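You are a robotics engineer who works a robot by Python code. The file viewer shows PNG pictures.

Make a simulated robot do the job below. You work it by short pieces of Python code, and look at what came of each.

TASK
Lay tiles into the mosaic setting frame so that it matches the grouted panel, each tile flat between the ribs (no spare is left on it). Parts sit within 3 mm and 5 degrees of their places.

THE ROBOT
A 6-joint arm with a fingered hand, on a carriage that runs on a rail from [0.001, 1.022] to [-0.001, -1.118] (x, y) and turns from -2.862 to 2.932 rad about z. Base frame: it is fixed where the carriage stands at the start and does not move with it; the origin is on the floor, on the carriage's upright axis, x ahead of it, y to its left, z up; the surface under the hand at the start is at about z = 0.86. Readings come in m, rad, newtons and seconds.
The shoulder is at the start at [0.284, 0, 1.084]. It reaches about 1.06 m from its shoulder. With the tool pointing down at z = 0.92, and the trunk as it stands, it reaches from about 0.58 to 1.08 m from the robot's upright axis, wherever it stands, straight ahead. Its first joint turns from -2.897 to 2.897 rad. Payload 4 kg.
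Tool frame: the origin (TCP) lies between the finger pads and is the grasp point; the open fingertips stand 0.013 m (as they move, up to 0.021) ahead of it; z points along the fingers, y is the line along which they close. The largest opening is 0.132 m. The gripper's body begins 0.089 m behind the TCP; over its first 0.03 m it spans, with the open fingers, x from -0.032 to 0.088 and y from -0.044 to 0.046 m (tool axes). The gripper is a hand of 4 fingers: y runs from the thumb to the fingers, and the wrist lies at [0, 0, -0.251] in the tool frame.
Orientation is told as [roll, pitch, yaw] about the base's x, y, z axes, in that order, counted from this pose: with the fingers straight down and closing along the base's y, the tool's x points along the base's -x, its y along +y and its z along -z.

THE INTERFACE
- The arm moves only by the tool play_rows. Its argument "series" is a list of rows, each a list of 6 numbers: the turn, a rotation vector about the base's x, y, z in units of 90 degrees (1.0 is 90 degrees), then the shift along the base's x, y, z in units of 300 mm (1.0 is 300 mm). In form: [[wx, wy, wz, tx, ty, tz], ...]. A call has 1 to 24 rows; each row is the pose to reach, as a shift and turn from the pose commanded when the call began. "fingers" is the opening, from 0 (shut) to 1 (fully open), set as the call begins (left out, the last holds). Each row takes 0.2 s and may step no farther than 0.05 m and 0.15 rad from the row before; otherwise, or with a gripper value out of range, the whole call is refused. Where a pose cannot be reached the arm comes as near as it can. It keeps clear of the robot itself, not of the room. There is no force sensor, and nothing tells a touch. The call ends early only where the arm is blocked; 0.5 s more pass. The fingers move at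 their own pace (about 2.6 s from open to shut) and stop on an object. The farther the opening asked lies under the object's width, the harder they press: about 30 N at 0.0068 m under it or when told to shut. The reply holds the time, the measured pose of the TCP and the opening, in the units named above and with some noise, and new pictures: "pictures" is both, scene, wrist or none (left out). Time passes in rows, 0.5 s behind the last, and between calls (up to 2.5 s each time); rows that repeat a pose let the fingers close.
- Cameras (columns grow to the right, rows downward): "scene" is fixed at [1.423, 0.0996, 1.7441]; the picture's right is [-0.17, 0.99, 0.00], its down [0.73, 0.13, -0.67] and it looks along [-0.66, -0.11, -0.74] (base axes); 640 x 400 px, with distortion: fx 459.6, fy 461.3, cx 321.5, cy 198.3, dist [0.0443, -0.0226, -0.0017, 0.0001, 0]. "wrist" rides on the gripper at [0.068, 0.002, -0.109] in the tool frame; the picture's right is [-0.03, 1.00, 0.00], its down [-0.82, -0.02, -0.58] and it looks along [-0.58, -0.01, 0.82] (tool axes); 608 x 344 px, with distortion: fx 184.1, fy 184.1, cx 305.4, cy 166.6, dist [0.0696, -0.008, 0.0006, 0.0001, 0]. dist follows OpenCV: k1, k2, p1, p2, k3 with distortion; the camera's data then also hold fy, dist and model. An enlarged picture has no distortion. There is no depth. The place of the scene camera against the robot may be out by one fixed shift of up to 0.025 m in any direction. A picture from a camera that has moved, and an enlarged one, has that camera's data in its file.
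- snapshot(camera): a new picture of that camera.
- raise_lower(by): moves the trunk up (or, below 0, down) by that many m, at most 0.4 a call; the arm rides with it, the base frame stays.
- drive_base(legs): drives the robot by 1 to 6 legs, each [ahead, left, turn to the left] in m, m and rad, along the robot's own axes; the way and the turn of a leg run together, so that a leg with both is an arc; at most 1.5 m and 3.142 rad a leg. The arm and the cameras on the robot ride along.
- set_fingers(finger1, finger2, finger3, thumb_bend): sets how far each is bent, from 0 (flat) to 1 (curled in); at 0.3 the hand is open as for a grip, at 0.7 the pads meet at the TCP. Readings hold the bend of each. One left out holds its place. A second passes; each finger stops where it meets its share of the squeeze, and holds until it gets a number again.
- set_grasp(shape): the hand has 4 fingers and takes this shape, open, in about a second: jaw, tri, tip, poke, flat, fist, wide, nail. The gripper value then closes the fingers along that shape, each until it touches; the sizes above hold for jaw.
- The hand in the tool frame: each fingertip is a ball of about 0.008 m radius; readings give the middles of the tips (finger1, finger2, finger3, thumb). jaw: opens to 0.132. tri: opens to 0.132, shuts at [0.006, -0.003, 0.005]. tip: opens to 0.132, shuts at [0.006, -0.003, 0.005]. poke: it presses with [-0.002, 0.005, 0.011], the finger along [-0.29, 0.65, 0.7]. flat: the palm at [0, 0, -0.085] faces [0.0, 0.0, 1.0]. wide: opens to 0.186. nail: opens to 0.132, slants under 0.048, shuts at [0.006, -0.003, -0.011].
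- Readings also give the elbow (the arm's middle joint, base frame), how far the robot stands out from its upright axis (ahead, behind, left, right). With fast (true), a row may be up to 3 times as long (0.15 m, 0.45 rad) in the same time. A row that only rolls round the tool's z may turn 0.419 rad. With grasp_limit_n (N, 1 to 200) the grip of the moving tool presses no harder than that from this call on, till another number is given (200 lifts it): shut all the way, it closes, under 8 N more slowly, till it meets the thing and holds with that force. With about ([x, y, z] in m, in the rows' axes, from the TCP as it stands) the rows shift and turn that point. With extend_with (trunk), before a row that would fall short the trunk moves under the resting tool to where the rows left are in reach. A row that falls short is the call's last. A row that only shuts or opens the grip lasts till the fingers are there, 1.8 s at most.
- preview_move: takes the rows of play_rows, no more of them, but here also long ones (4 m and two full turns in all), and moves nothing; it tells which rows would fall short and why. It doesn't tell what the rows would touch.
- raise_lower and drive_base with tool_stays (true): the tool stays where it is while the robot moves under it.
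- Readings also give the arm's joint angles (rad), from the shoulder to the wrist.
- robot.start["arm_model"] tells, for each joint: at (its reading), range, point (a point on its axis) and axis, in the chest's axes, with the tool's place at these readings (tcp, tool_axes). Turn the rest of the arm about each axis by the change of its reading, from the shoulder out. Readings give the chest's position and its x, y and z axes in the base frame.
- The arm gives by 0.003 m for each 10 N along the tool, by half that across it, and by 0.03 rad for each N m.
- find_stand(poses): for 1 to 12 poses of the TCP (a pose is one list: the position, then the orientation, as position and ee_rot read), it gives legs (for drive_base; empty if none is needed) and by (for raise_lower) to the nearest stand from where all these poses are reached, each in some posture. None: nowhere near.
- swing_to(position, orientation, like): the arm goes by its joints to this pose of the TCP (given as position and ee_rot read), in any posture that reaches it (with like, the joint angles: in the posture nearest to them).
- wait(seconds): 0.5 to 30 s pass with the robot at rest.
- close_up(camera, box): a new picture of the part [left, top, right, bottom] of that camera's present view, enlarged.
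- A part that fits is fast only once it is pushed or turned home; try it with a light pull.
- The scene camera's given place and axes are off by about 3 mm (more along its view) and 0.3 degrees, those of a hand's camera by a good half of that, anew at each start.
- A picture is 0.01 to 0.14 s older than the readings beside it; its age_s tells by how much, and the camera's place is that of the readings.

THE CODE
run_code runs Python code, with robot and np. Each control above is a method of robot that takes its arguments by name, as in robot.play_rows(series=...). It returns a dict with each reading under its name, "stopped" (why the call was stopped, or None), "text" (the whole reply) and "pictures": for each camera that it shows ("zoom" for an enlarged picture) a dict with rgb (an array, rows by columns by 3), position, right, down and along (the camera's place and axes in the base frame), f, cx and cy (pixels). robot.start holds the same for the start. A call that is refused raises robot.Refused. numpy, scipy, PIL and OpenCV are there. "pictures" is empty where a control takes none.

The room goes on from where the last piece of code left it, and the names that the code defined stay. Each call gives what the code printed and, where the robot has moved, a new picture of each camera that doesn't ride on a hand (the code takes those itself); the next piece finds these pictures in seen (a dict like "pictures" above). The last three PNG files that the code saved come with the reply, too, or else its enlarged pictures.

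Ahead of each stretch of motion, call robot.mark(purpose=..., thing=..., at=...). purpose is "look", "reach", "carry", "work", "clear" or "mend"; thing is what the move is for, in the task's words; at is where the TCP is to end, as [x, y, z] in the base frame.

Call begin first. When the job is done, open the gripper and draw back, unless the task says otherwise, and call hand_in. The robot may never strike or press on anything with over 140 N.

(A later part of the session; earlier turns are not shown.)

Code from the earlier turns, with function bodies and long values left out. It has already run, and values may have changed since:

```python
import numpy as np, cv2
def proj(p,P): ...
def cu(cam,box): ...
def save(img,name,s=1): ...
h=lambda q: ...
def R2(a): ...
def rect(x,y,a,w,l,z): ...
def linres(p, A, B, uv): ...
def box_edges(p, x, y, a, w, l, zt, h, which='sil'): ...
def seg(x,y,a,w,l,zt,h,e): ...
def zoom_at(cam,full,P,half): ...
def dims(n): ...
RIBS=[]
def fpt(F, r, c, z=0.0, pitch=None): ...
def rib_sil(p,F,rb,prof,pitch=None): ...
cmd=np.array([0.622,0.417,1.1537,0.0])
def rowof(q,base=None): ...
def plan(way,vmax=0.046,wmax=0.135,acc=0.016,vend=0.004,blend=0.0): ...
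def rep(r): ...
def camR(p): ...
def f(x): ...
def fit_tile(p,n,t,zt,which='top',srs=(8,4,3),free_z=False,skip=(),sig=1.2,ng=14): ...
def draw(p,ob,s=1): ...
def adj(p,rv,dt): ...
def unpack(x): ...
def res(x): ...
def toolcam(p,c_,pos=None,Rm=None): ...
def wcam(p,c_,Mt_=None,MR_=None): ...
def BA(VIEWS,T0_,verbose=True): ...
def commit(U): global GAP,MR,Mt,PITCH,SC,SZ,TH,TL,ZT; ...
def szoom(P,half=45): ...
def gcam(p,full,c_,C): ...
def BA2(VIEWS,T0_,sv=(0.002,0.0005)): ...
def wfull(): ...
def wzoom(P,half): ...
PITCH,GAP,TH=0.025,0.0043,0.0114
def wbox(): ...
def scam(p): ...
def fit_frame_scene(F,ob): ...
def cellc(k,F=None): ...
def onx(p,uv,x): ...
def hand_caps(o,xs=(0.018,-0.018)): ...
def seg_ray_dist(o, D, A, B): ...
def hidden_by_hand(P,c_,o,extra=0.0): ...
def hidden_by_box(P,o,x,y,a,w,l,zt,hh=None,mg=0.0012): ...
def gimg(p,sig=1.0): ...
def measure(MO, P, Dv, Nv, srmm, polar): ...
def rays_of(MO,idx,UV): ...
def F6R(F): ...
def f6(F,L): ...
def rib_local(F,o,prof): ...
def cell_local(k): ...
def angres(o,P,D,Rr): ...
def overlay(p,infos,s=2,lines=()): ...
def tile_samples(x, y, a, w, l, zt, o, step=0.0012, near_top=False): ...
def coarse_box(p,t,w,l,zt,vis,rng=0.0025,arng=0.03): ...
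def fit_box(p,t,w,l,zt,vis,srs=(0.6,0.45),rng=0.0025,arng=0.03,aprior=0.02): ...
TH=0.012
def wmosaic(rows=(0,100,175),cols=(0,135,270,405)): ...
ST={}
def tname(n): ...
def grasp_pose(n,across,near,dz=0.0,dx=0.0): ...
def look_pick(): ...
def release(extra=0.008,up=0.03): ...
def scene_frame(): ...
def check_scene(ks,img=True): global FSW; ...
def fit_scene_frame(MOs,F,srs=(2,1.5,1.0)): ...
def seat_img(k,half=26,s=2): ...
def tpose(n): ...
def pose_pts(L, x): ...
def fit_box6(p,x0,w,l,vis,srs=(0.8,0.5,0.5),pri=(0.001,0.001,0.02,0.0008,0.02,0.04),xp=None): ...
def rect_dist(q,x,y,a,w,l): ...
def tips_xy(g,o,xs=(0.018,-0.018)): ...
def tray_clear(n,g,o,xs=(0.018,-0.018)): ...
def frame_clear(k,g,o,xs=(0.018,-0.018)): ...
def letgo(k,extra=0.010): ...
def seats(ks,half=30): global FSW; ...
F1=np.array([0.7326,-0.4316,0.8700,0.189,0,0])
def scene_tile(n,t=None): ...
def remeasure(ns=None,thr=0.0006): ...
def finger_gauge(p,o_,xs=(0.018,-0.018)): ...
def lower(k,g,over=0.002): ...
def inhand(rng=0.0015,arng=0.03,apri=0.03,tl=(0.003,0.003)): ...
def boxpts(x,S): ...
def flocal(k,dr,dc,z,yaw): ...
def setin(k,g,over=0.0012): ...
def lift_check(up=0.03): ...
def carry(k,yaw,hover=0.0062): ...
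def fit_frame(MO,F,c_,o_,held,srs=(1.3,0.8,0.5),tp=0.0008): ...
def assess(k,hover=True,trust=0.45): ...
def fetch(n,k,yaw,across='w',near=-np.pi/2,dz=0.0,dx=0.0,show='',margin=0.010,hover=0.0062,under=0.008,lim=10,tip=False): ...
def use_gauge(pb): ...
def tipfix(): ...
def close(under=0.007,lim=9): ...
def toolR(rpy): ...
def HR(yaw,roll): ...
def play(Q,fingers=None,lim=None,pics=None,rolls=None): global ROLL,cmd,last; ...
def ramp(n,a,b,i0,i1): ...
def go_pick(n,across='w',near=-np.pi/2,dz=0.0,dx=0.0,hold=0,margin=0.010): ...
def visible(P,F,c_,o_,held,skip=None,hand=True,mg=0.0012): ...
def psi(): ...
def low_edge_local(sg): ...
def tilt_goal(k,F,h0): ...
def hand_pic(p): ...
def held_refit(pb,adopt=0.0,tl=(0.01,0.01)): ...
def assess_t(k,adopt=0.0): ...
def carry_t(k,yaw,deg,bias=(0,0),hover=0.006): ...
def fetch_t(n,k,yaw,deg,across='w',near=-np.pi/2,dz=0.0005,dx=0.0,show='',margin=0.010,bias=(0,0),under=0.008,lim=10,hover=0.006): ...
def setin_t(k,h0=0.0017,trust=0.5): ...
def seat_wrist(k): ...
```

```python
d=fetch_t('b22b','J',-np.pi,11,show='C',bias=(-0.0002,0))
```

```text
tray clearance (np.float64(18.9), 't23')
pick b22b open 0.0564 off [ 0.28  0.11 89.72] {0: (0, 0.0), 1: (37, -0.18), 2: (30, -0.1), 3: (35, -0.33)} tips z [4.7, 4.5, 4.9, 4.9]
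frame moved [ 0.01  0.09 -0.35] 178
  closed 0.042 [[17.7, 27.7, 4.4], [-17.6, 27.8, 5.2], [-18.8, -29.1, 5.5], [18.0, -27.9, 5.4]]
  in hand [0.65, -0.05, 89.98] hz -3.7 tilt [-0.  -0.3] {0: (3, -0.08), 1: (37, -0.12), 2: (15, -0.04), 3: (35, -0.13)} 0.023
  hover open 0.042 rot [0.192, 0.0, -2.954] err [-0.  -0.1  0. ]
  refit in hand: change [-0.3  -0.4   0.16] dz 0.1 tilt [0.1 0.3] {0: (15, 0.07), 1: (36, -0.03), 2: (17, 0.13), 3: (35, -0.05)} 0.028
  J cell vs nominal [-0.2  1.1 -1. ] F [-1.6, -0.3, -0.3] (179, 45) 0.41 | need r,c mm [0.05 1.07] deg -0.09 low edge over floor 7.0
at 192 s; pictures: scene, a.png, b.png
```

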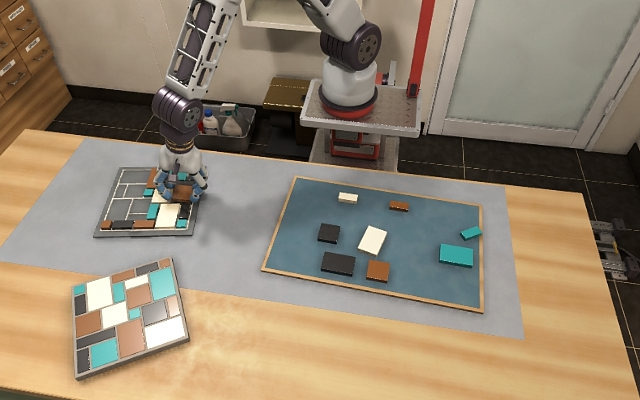

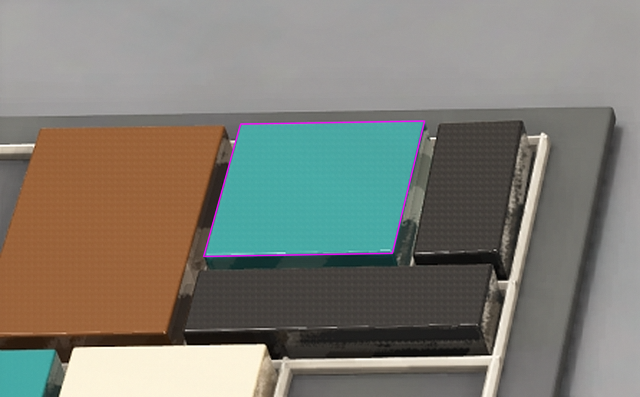

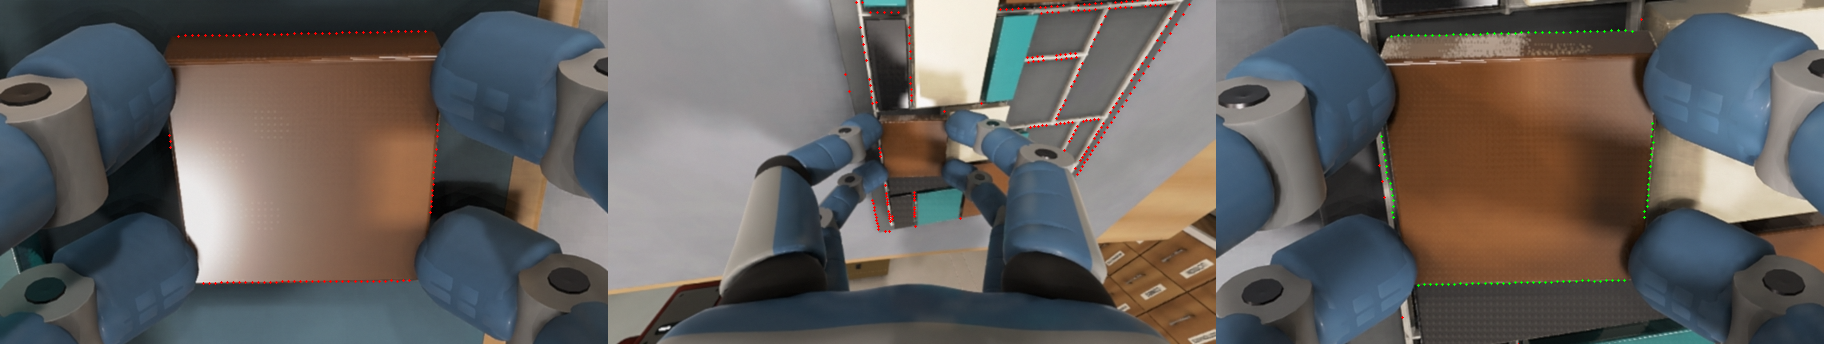

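```python
ST['off']+=[-0.00015,-0.0002,0.001]
d=setin_t('J',0.0015,0.7);assert np.abs(d[:2]).max()<0.0006
letgo('J',0.009);save(seat_wrist('J'),'a.png');save(seats('J'),'b.png',1.5)
```

```text
low open 0.042 tips z [4.4, 5.2, 5.5, 5.4]
  refit in hand: change [-0.31 -0.45 -0.29] dz 0.4 tilt [0.2 0.8] {0: (15, 0.3), 1: (37, -0.05), 2: (17, 0.36), 3: (34, -0.1)} 0.023
  J cell vs nominal [-0.1  0.8 -0.2] F [-4.0, -0.5, -1.0] (181, 48) 0.41 | need r,c mm [0.05 0.07] deg -0.16 low edge over floor 1.0
frame moved [-0.01  0.11 -0.11] 158
at 194 s; pictures: scene, c.png, a.png, b.png
```

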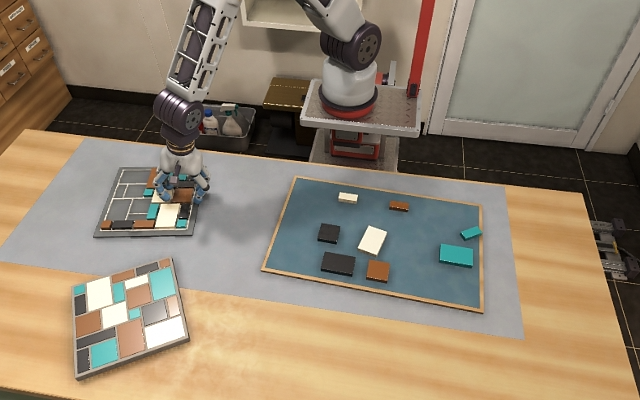

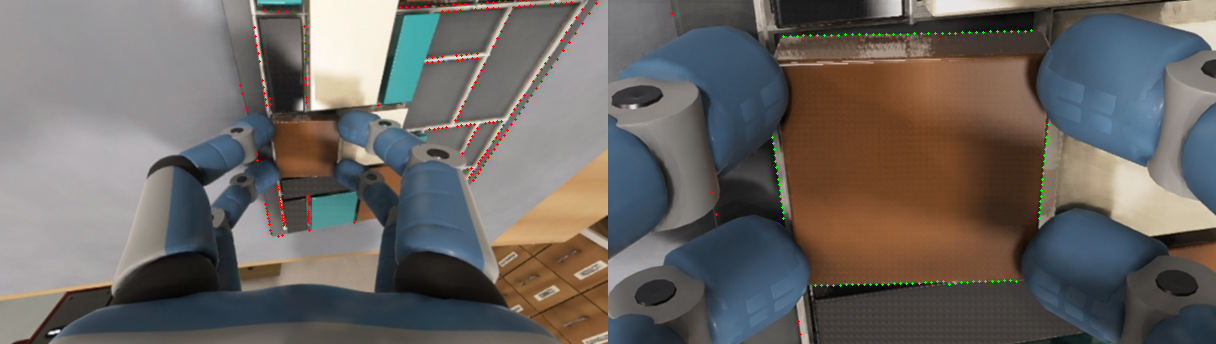

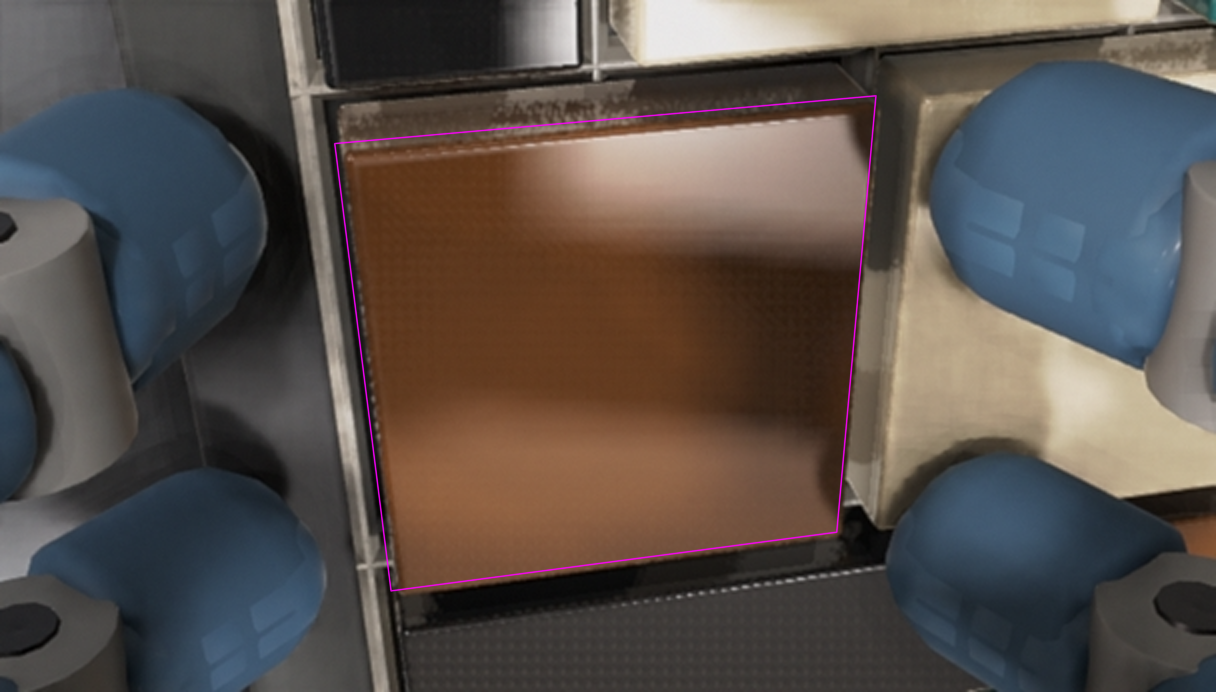

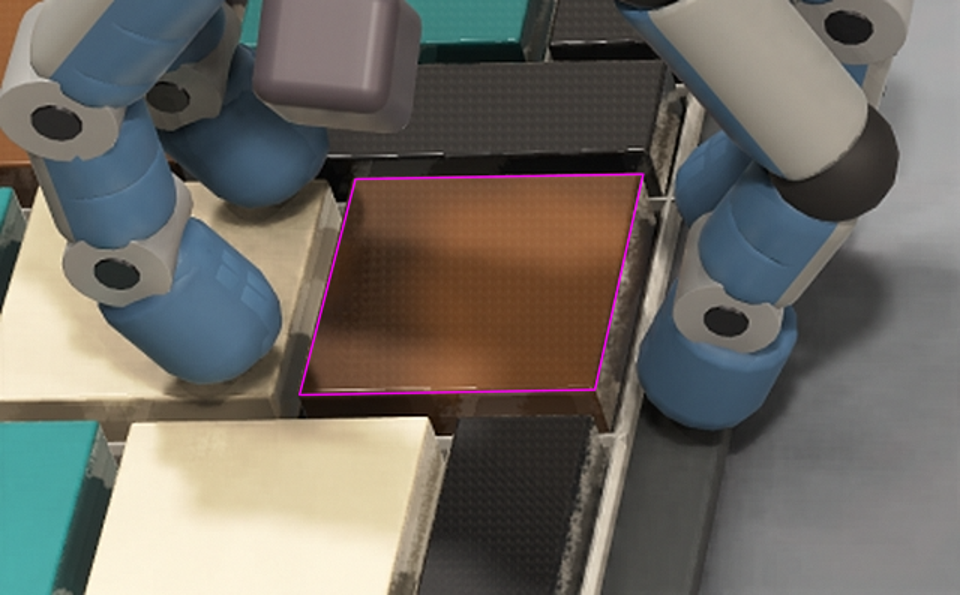

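```python
g=fetch('b12a','F',-np.pi,show='J',under=0.005,lim=8)
```

```text
tray clearance (np.float64(63.6), 'w23a')
pick b12a open 0.0312 off [-0.72 -1.47 89.32] {0: (0, 0.0), 1: (16, -0.08), 2: (8, -0.1), 3: (16, -0.11)} tips z [6.0, 6.7, 5.7, 5.1]
frame moved [-0.01  0.11 -0.11] 158
  closed 0.02 [[17.7, 14.1, 5.1], [-19.0, 16.6, 4.5], [-17.6, -16.1, 4.3], [17.7, -16.8, 5.3]]
  in hand [-0.71, -1.15, 90.65] hz -1.7 tilt [-0.  -0.1] {0: (0, 0.0), 1: (16, 0.11), 2: (12, 0.01), 3: (15, 0.13)} 0.029
  frame clearance ((np.float64(49.4), 'B'), (np.float64(42.1), 'B'))
  hover open 0.02 err [-1.6  0.1  0.5]
  gauge y -0.54 turn 1.3 gaps [17.6 17.4] True | edges -1.15 0.65
  F cell vs nominal [ 0.3 -0.2 -1. ] F [-1.3, -1.1, 0.3] (120, 21) 0.86 | need mm [0.26 0.12] deg -0.41 over floor 7.2
at 204 s; pictures: scene, a.png, b.png
```

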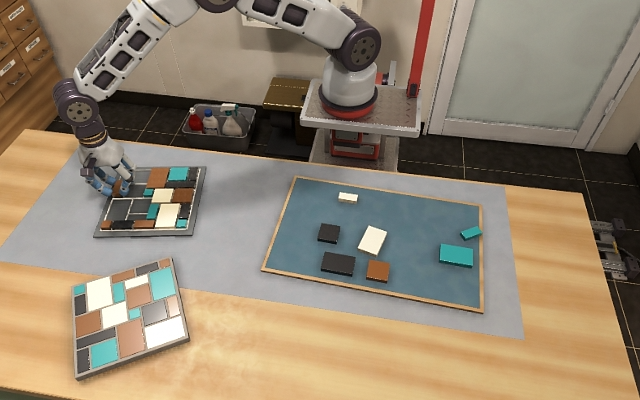

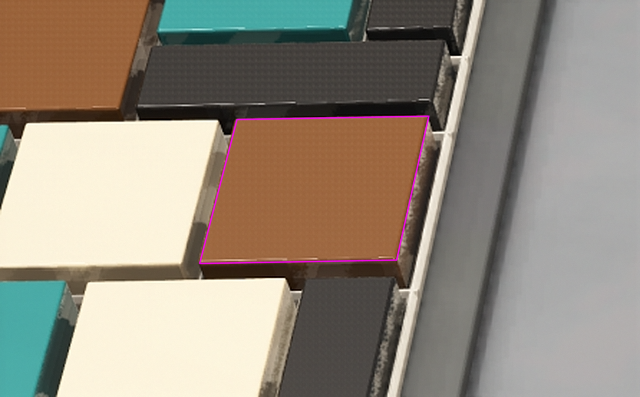

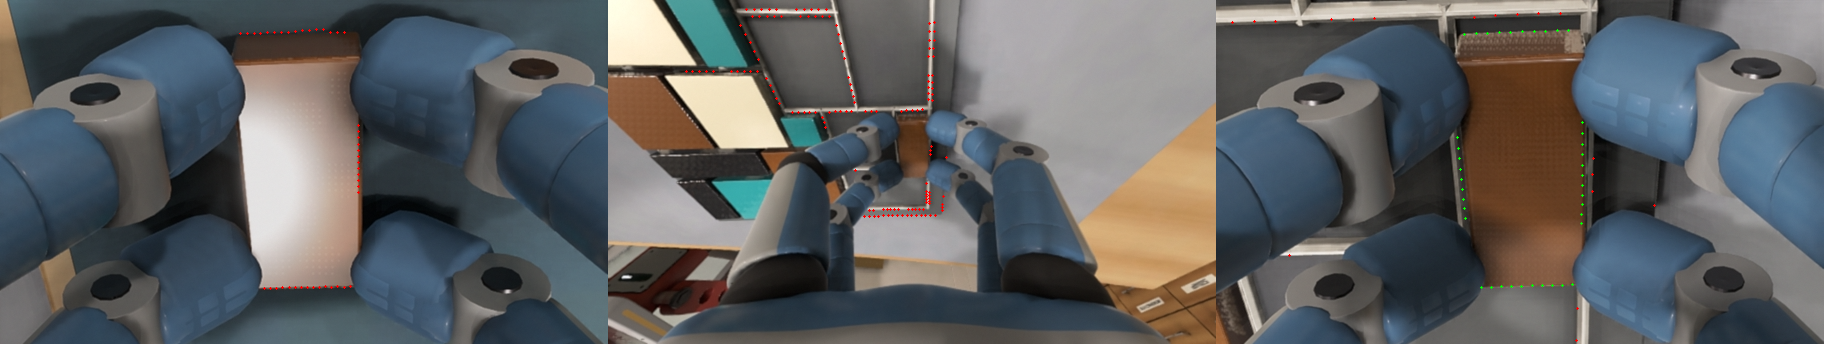

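```python
ST['off'][1]=-0.00048;ST['off'][2]=np.radians(91.0)
MO=wmosaic();held=[*(cmd[:2]+R2(cmd[3])@ST['off'][:2]),cmd[3]+ST['off'][2],0.021,0.046,cmd[2]+ST['hz']]
for srs,tp in(((1.3,0.8,0.5),0.0008),((2.2,1.5,1.0,0.6),0.0008),((2.2,1.5,1.0,0.6),0.003)):
    F,_,i1=fit_frame(MO,F1,cmd,ST['o'],held,srs=srs,tp=tp);print(((f6(F,cell_local('F')[0])-f6(F1,cell_local('F')[0]))*1000).round(2),((F-F1)[3:]*1000).round(1),i1['n'],round(i1['med'],2))
p=wcam(cu('wrist',[150,0,400,230]),cmd)
lines=[f6(F,np.array([[(a-4)*PITCH,(b-4)*PITCH,0.0037],[(c-4)*PITCH,(d-4)*PITCH,0.0037]])) for a,b,c,d in RIBS if b<=3 and a<=6]
save(overlay(p,[i1],2.4,lines),'a.png')
```

```text
[ 0.31 -0.16 -1.01] [-1.4 -1.2  0.3] (123, 22) 0.86
[ 0.31 -0.16 -1.02] [-1.5 -1.3  0.3] (122, 22) 0.86
[ 0.34 -0.15 -0.8 ] [-1.  -6.5 -1.6] (122, 23) 0.9
at 204 s; pictures: a.png
```

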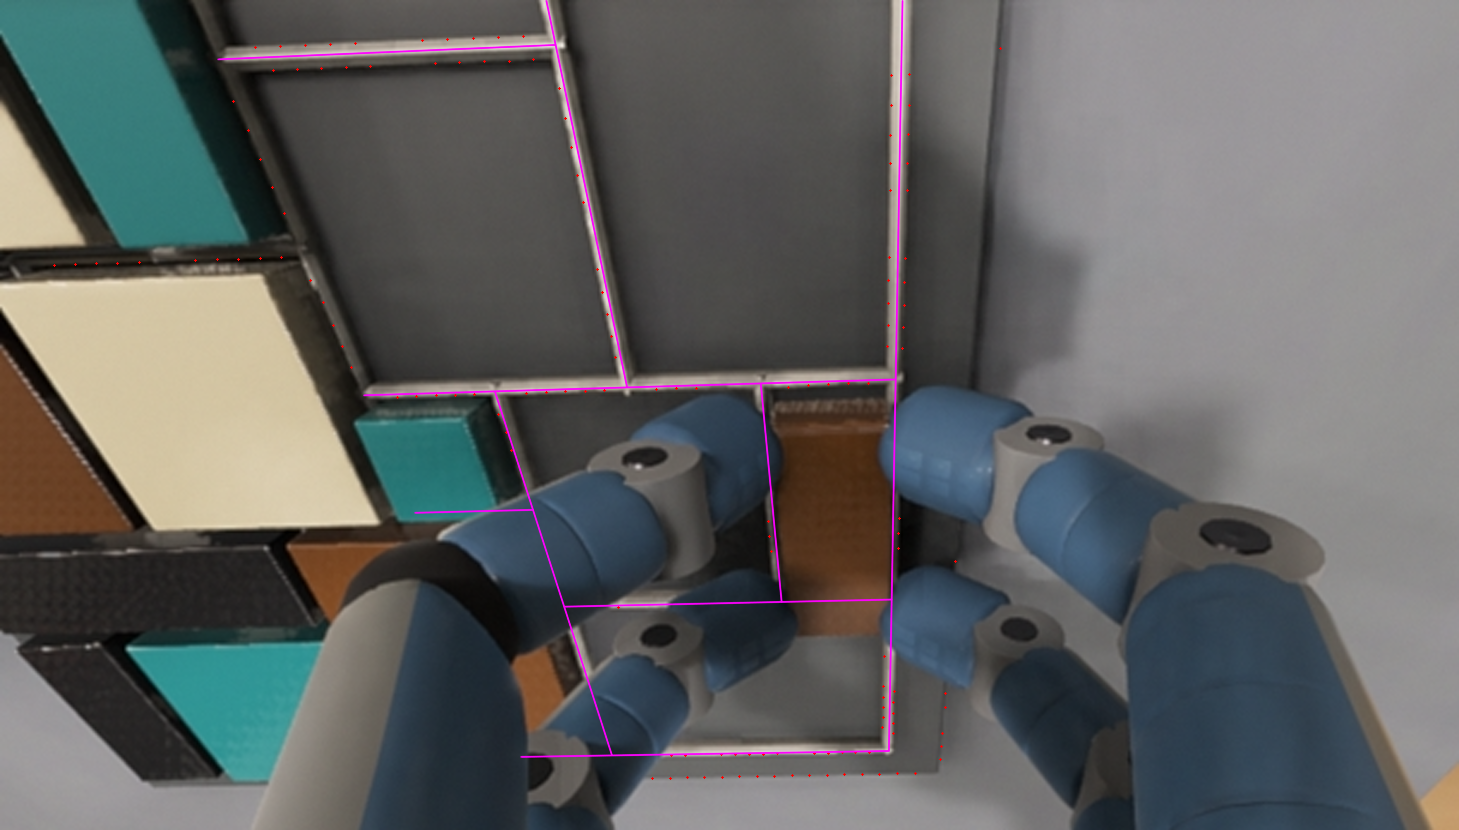

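```python
g,d,da=assess('F',hover=False,trust=0.5);d=setin('F',g,0.0015);assert np.abs(d).max()<0.0007
letgo('F',0.008);g=fetch('k22','G',-np.pi/2,show='F')
```

```text
F cell vs nominal [ 0.3 -0.2 -1. ] F [-1.4, -1.2, 0.2] (123, 22) 0.86 | need mm [0.19 0.49] deg -0.43 over floor 7.2
  low open 0.02 tips z [5.1, 4.5, 4.3, 3.9]
  F cell vs nominal [ 0.3  0.  -1. ] F [-1.0, -1.1, -0.4] (114, 20) 0.62 | need mm [0.16 0.11] deg 0.03 over floor 2.0
tray clearance (np.float64(19.0), 'k23')
pick k22 open 0.0563 off [-0.2  -0.21 89.59] {0: (0, 0.0), 1: (37, -0.09), 2: (32, -0.23), 3: (36, -0.15)} tips z [4.7, 5.1, 4.8, 5.3]
frame moved [-0.01  0.12 -0.14] 142
  closed 0.0432 [[17.6, 28.1, 4.9], [-17.8, 27.9, 5.2], [-18.0, -29.6, 4.5], [17.9, -29.1, 4.4]]
  in hand [0.15, -0.03, 90.07] hz -2.9 tilt [-0.1 -0.4] {0: (15, -0.25), 1: (36, 0.02), 2: (14, -0.12), 3: (33, 0.04)} 0.027
  frame clearance ((np.float64(8.9), 'B'), (np.float64(8.9), 'B'))
  hover open 0.0432 err [-0.1  0.2 -0. ]
  G cell vs nominal [-0.1 -0.1 -0.5] F [-4.3, 0.5, 2.5] (93, 55) 0.45 | need mm [-0.14 -0.06] deg -0.25 over floor 6.7
at 216 s; pictures: scene, c.png, a.png, b.png
```

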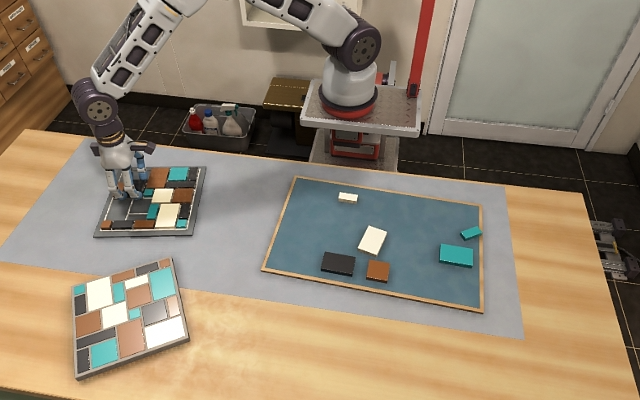

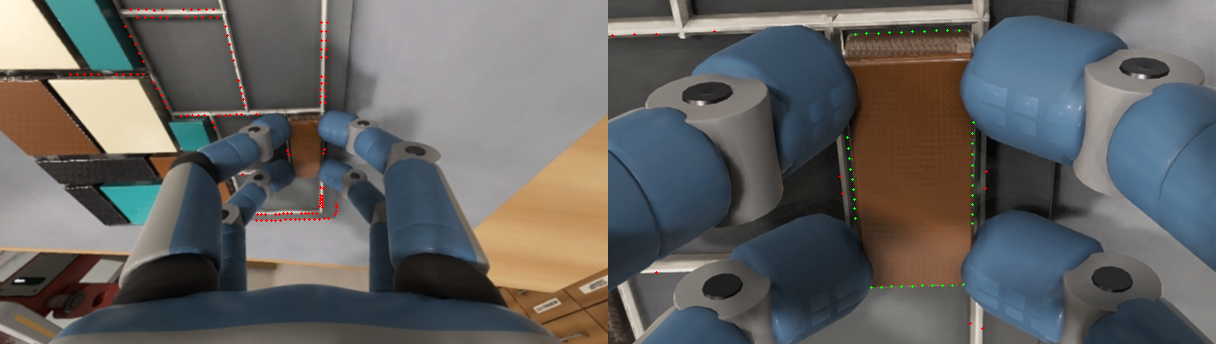

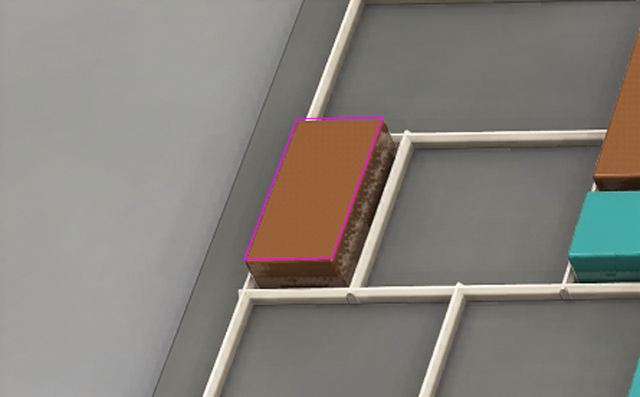

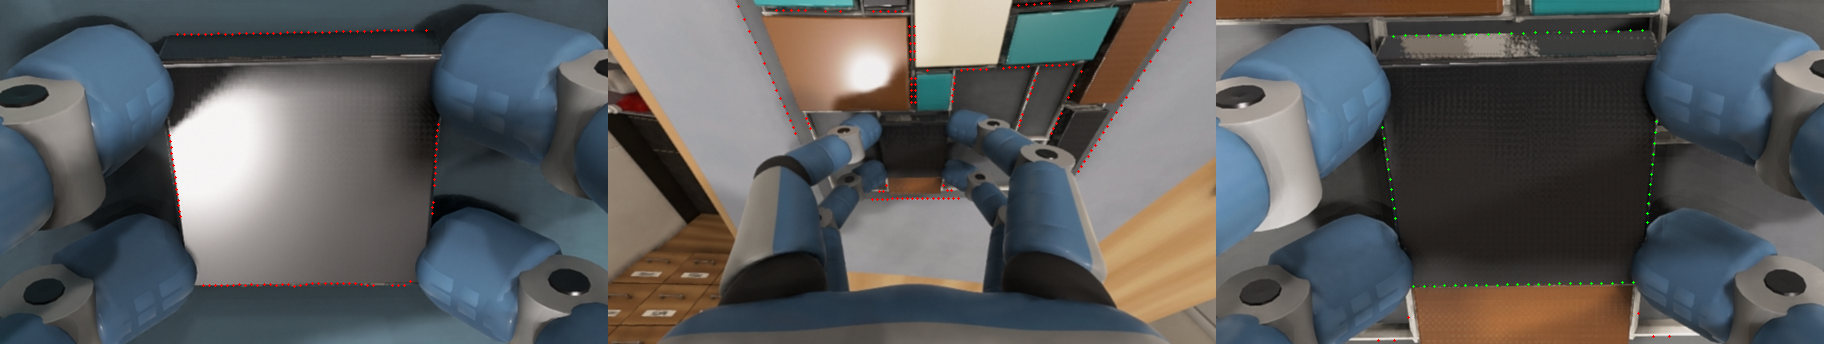

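```python
pb=wzoom(np.r_[cmd[:2],cmd[2]+ST['hz']-0.004],76);held_refit(pb,0.5,tl=(0.01,0.03))
g,d,da=assess('G',hover=False,trust=0.5);g[:2]+=R2(F1[3])@np.array([-0.00025,-0.0002]);d=setin('G',g,0.0016)
pb=wzoom(np.r_[cmd[:2],cmd[2]+ST['hz']-0.004],76);i2=held_refit(pb,0,tl=(0.01,0.03));save(overlay(pb,[i2],2),'a.png')
```

```text
refit in hand: change [-0.03 -0.29 -0.5 ] dz 0.3 tilt [-0.   0.5] {0: (15, 0.01), 1: (37, 0.05), 2: (13, 0.07), 3: (36, 0.04)} 0.047
  G cell vs nominal [-0.1 -0.1 -0.5] F [-4.3, 0.5, 2.5] (93, 55) 0.45 | need mm [ 0.   -0.05] deg 0.0 over floor 6.7
  low open 0.0432 tips z [4.9, 5.2, 4.5, 4.4]
  G cell vs nominal [-0.5 -0.3 -0.6] F [-4.3, 0.4, 2.8] (92, 57) 0.43 | need mm [-0.18  0.02] deg -0.0 over floor 2.0
  refit in hand: change [-0.37  0.03  0.17] dz 0.5 tilt [-3.3 -0.3] {0: (13, 0.08), 1: (37, 0.17), 2: (15, 0.05), 3: (35, 0.12)} 0.047
at 217 s; pictures: scene, c.png, a.png
```

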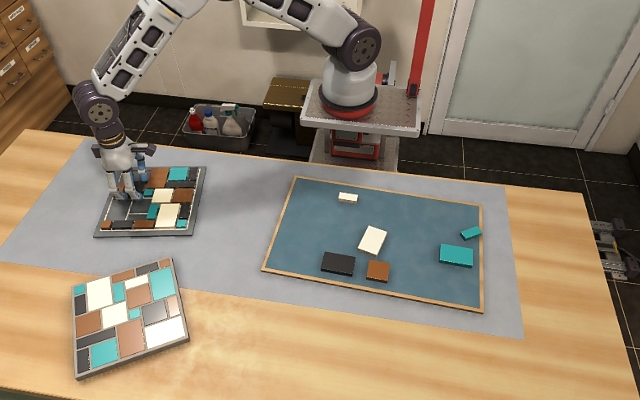

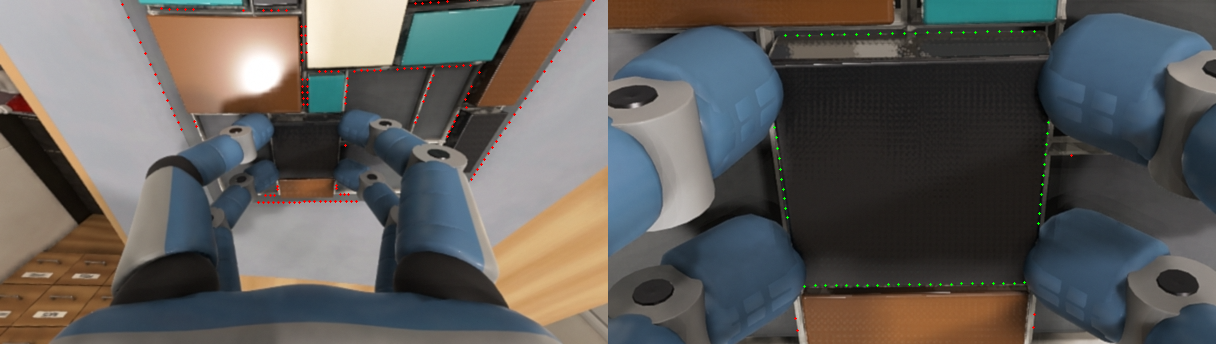

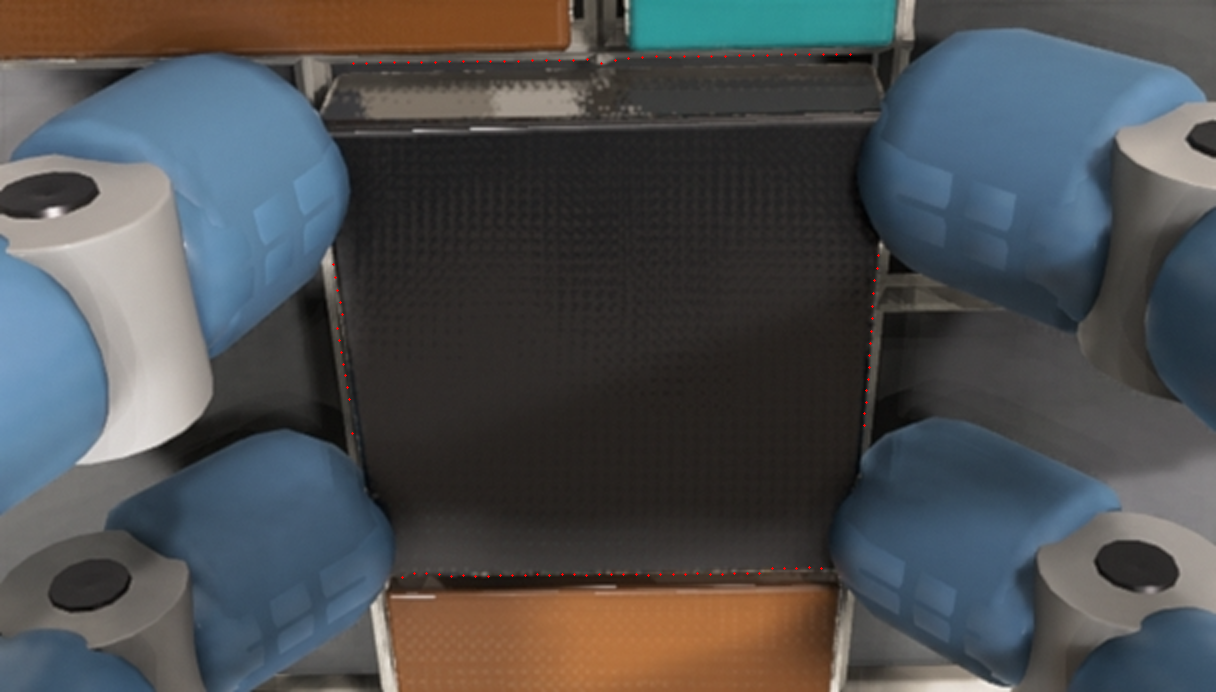

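```python
letgo('G',0.008);d=fetch_t('w23a','A',-np.pi/2,11,near=-0.3,dz=0.0,show='G')
```

```text
tray clearance (np.float64(29.5), 'b22a')
pick w23a open 0.0561 off [ -0.12  -1.41 -89.85] {0: (58, -0.08), 1: (37, -0.32), 2: (58, -0.02), 3: (33, -0.18)} tips z [4.8, 5.3, 4.7, 4.9]
frame moved [-0.01  0.12 -0.11] 122
  closed 0.0432 [[18.0, 28.2, 4.1], [-18.1, 27.6, 5.1], [-17.9, -28.9, 4.3], [18.2, -29.3, 5.2]]
  in hand [-0.35, -0.02, -89.9] hz -1.8 tilt [-0.2  0.1] {0: (28, -0.04), 1: (37, -0.04), 2: (28, 0.02), 3: (31, -0.06)} 0.037
  hover open 0.0432 rot [0.193, 0.001, -1.382] err [ 0.6 -0.6 -0.4]
  refit in hand: change [-0.1  -0.   -0.14] dz 0.1 tilt [-0.4 -0.3] {0: (28, -0.14), 1: (37, 0.05), 2: (28, -0.05), 3: (37, 0.03)} 0.026
  A cell vs nominal [-0.1  0.3 -0.2] F [-1.3, 0.1, 0.4] (61, 4) 0.38 | need r,c mm [-0.    0.32] deg -0.08 low edge over floor 6.2
at 229 s; pictures: scene, a.png, b.png
```

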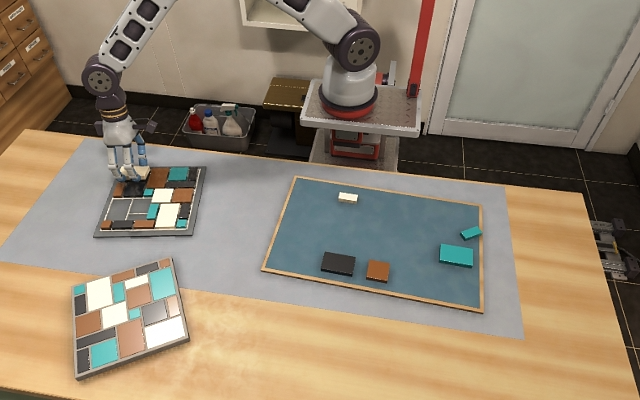

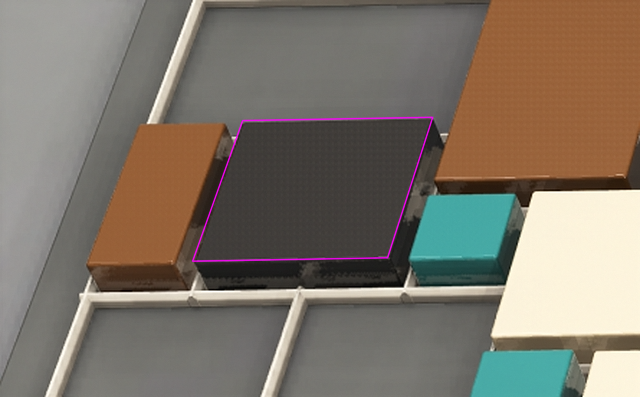

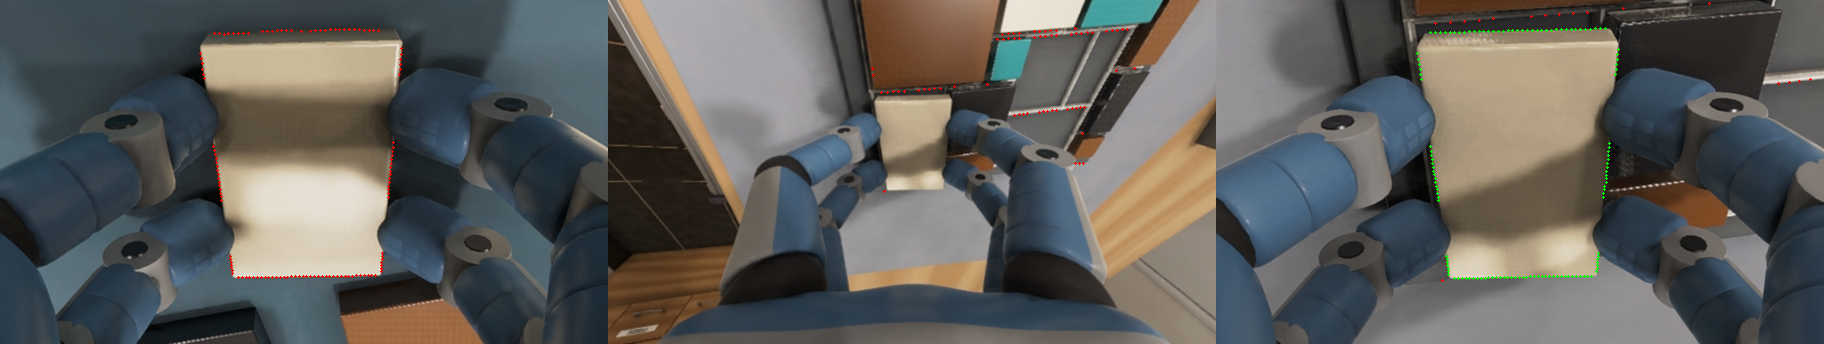

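```python
F=ST['F']
def riblines(F,z=0.0037): return [f6(F,np.array([[(a-4)*PITCH,(b-4)*PITCH,z],[(c-4)*PITCH,(d-4)*PITCH,z]])) for a,b,c,d in RIBS]
def front(Ls,p): return [L for L in Ls if ((L-p['position'])@p['along']).min()>0.03]
p=wcam(cu('wrist',[235,20,385,105]),cmd)
tl=[rect(*f6(F,cell_local(k)[0])[:2],F[3],*cell_local(k)[1:],F[2]+TH-0.0007) for k in 'BGH']
save(overlay(p,[],2.4,front(riblines(F),p)),'a.png');save(p['rgb'],'b.png',2.4)
p=wcam(cu('wrist',[380,10,540,130]),cmd);save(overlay(p,[],2,front(riblines(F),p)),'c.png')
```

```text
at 229 s; pictures: a.png, b.png, c.png
```

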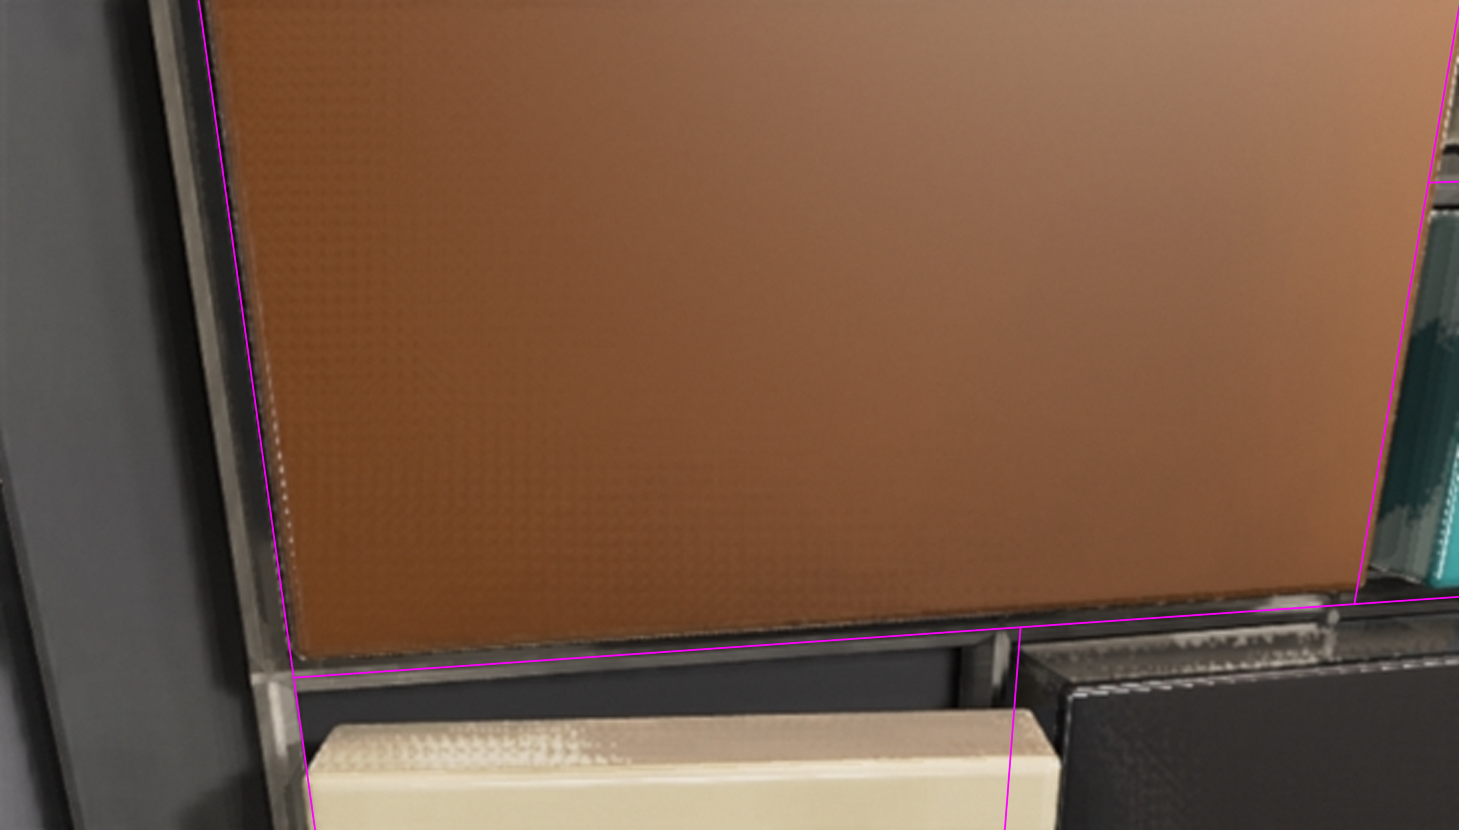

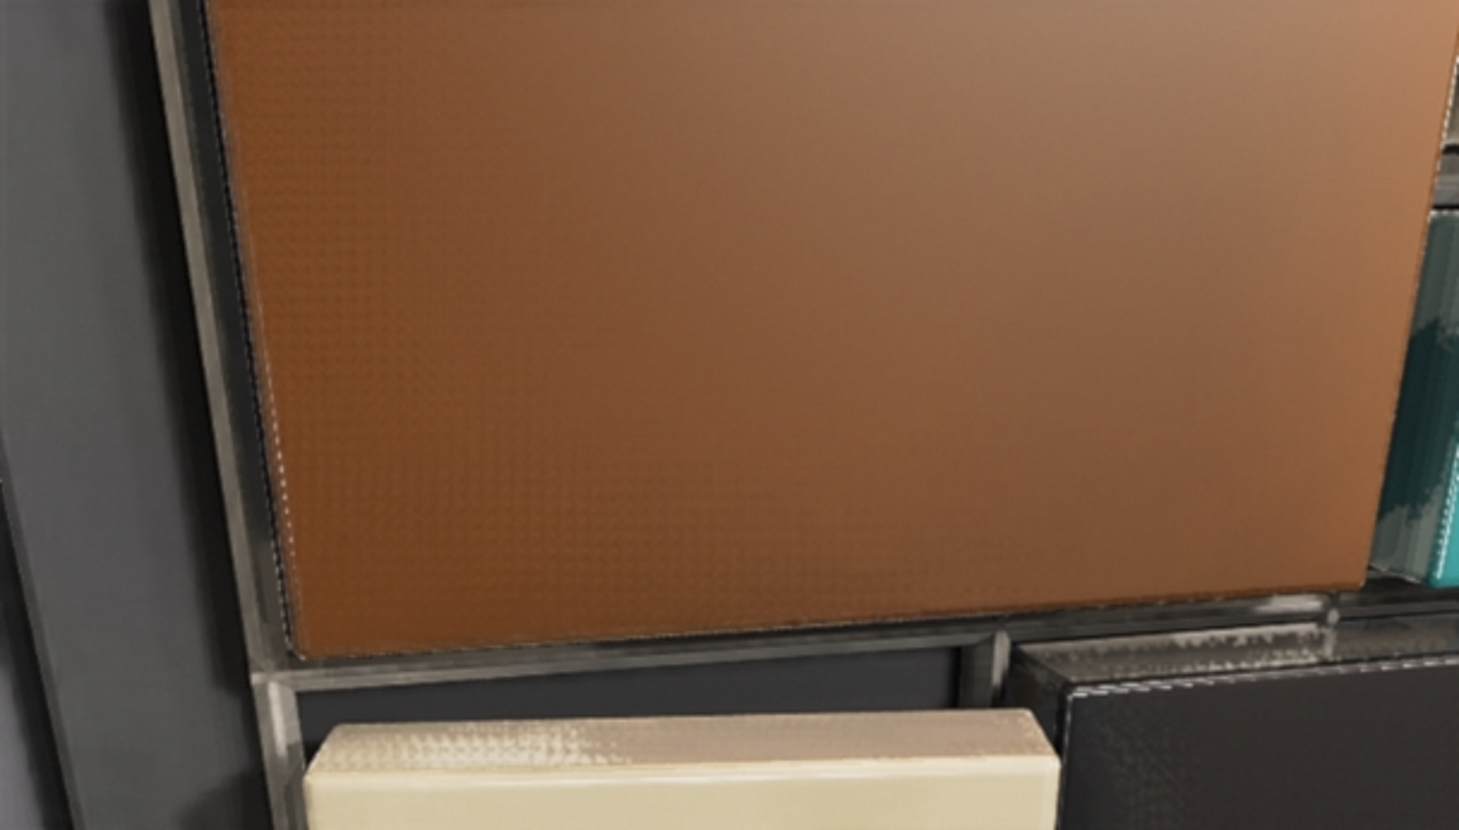

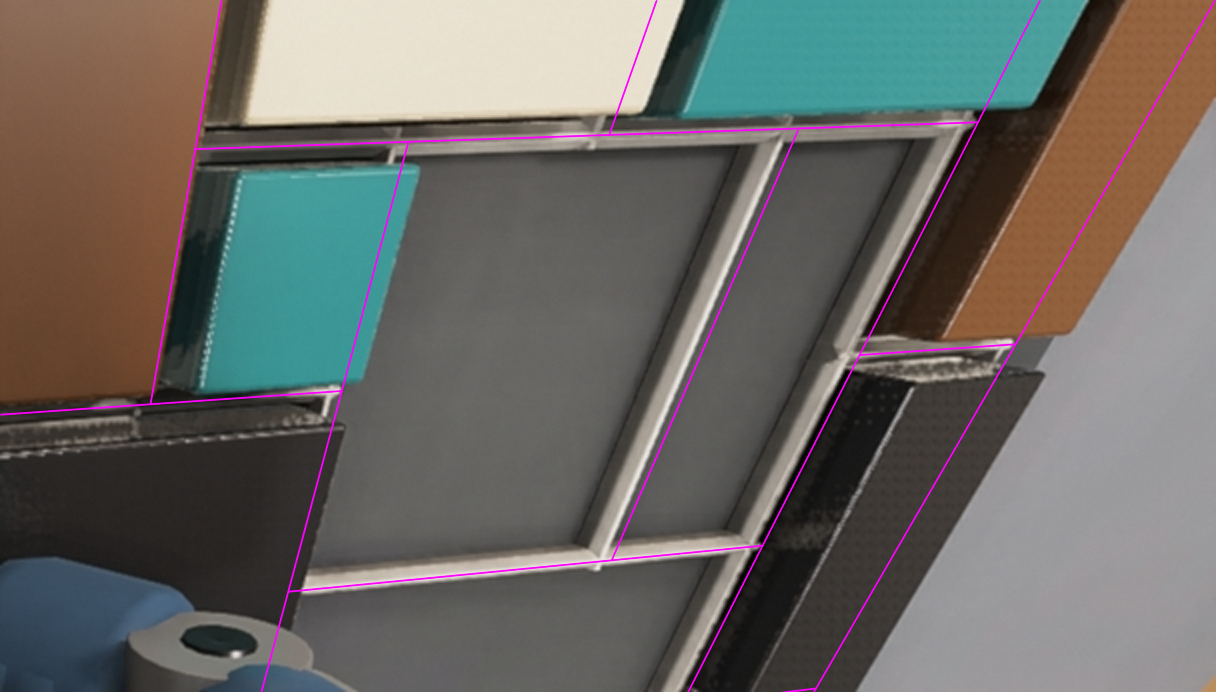

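```python
_ff=fit_frame
def fit_frame(MO,F,c_,o_,held,srs=None,tp=0.0008):
    best=None
    for dr,dc in((0,0),(-0.0013,0),(0.0013,0),(0,-0.0013),(0,0.0013)):
        Fi=F.copy();Fi[:2]+=R2(F[3])@np.array([dr,dc]);out=_ff(MO,Fi,c_,o_,held,tp=tp);sc_=(np.abs(out[2]['res'])<1.2).sum()
        if best is None or sc_>best[0]*1.05: best=(sc_,out)
    return best[1]
d=assess_t('A');F=ST['F']
p=wcam(cu('wrist',[235,20,385,105]),cmd);save(overlay(p,[],2.4,front(riblines(F),p)),'a.png')
p=wcam(cu('wrist',[380,10,540,130]),cmd);save(overlay(p,[],2,front(riblines(F),p)),'c.png')
```

```text
refit in hand: change [-0.1  -0.   -0.14] dz 0.1 tilt [-0.4 -0.3] {0: (28, -0.13), 1: (37, 0.05), 2: (28, -0.05), 3: (37, 0.03)} 0.026
  A cell vs nominal [-1.6  0.  -0.2] F [-1.6, 0.1, 0.8] (106, 4) 0.27 | need r,c mm [-1.57  0.34] deg -0.09 low edge over floor 6.2
at 229 s; pictures: a.png, c.png
```

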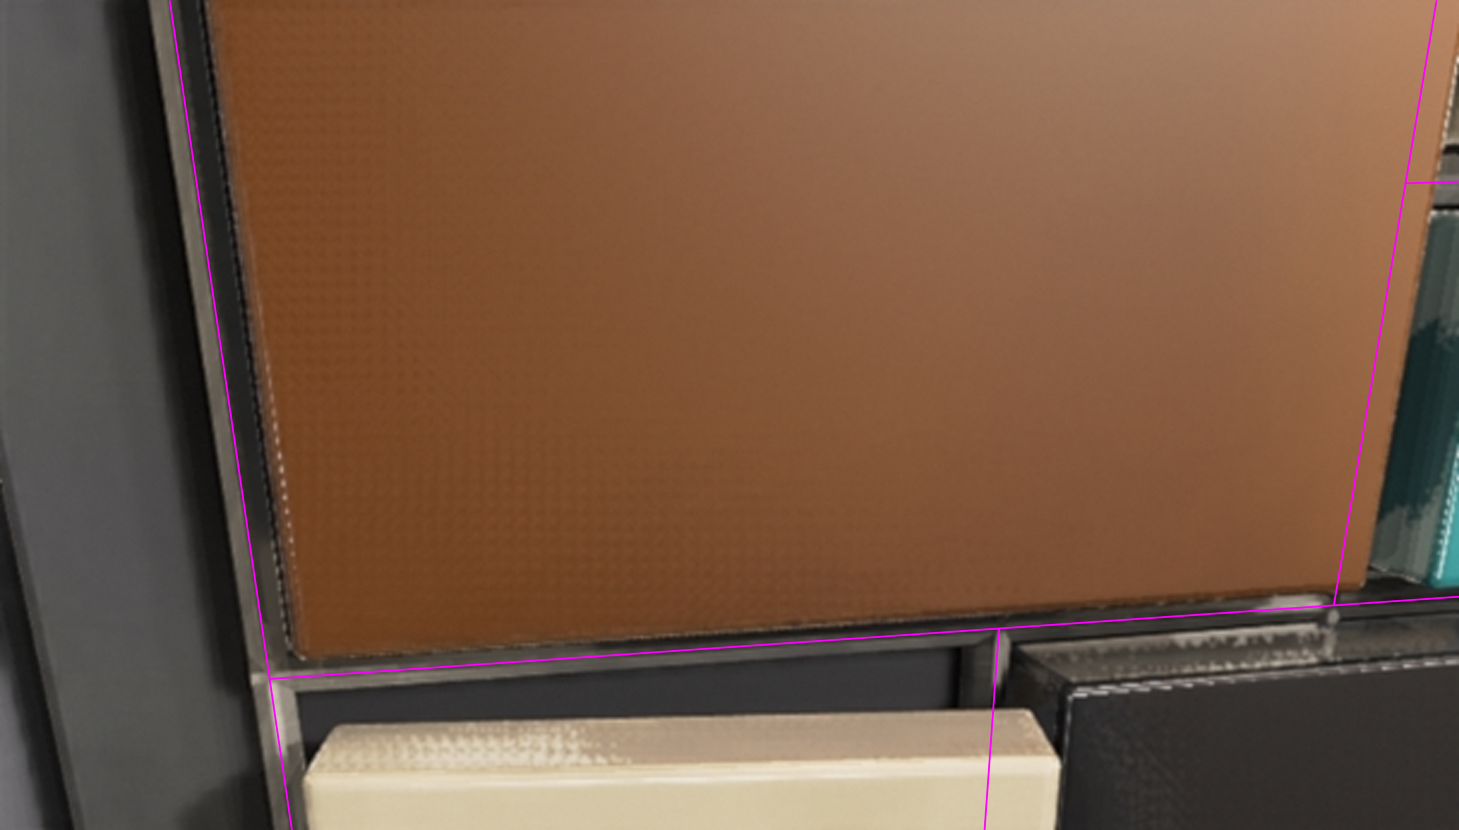

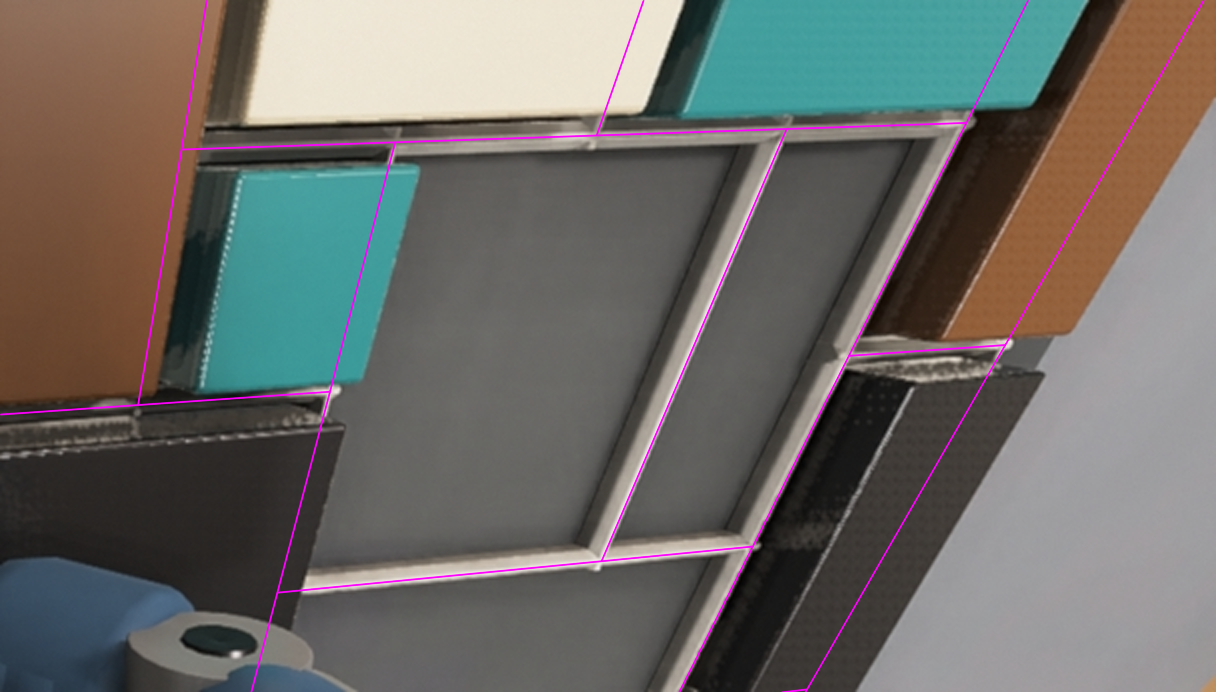

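```python
d=setin_t('A',0.002,0.85);assert np.abs(d[:2]).max()<0.0006
letgo('A',0.008);save(seat_wrist('A'),'a.png');save(seats('A'),'b.png',1.5)
```

```text
low open 0.0432 tips z [4.1, 5.1, 4.3, 5.2]
  refit in hand: change [-0.09 -0.2  -0.1 ] dz 0.1 tilt [-0.4 -0.2] {0: (24, 0.01), 1: (37, 0.04), 2: (28, -0.09), 3: (37, 0.03)} 0.021
  A cell vs nominal [-0.9 -0.2 -0.9] F [-3.4, 0.2, 0.9] (91, 8) 0.22 | need r,c mm [ 0.45 -0.34] deg -0.12 low edge over floor 2.8
frame moved [-0.02  0.14 -0.43] 98
at 231 s; pictures: scene, c.png, a.png, b.png
```

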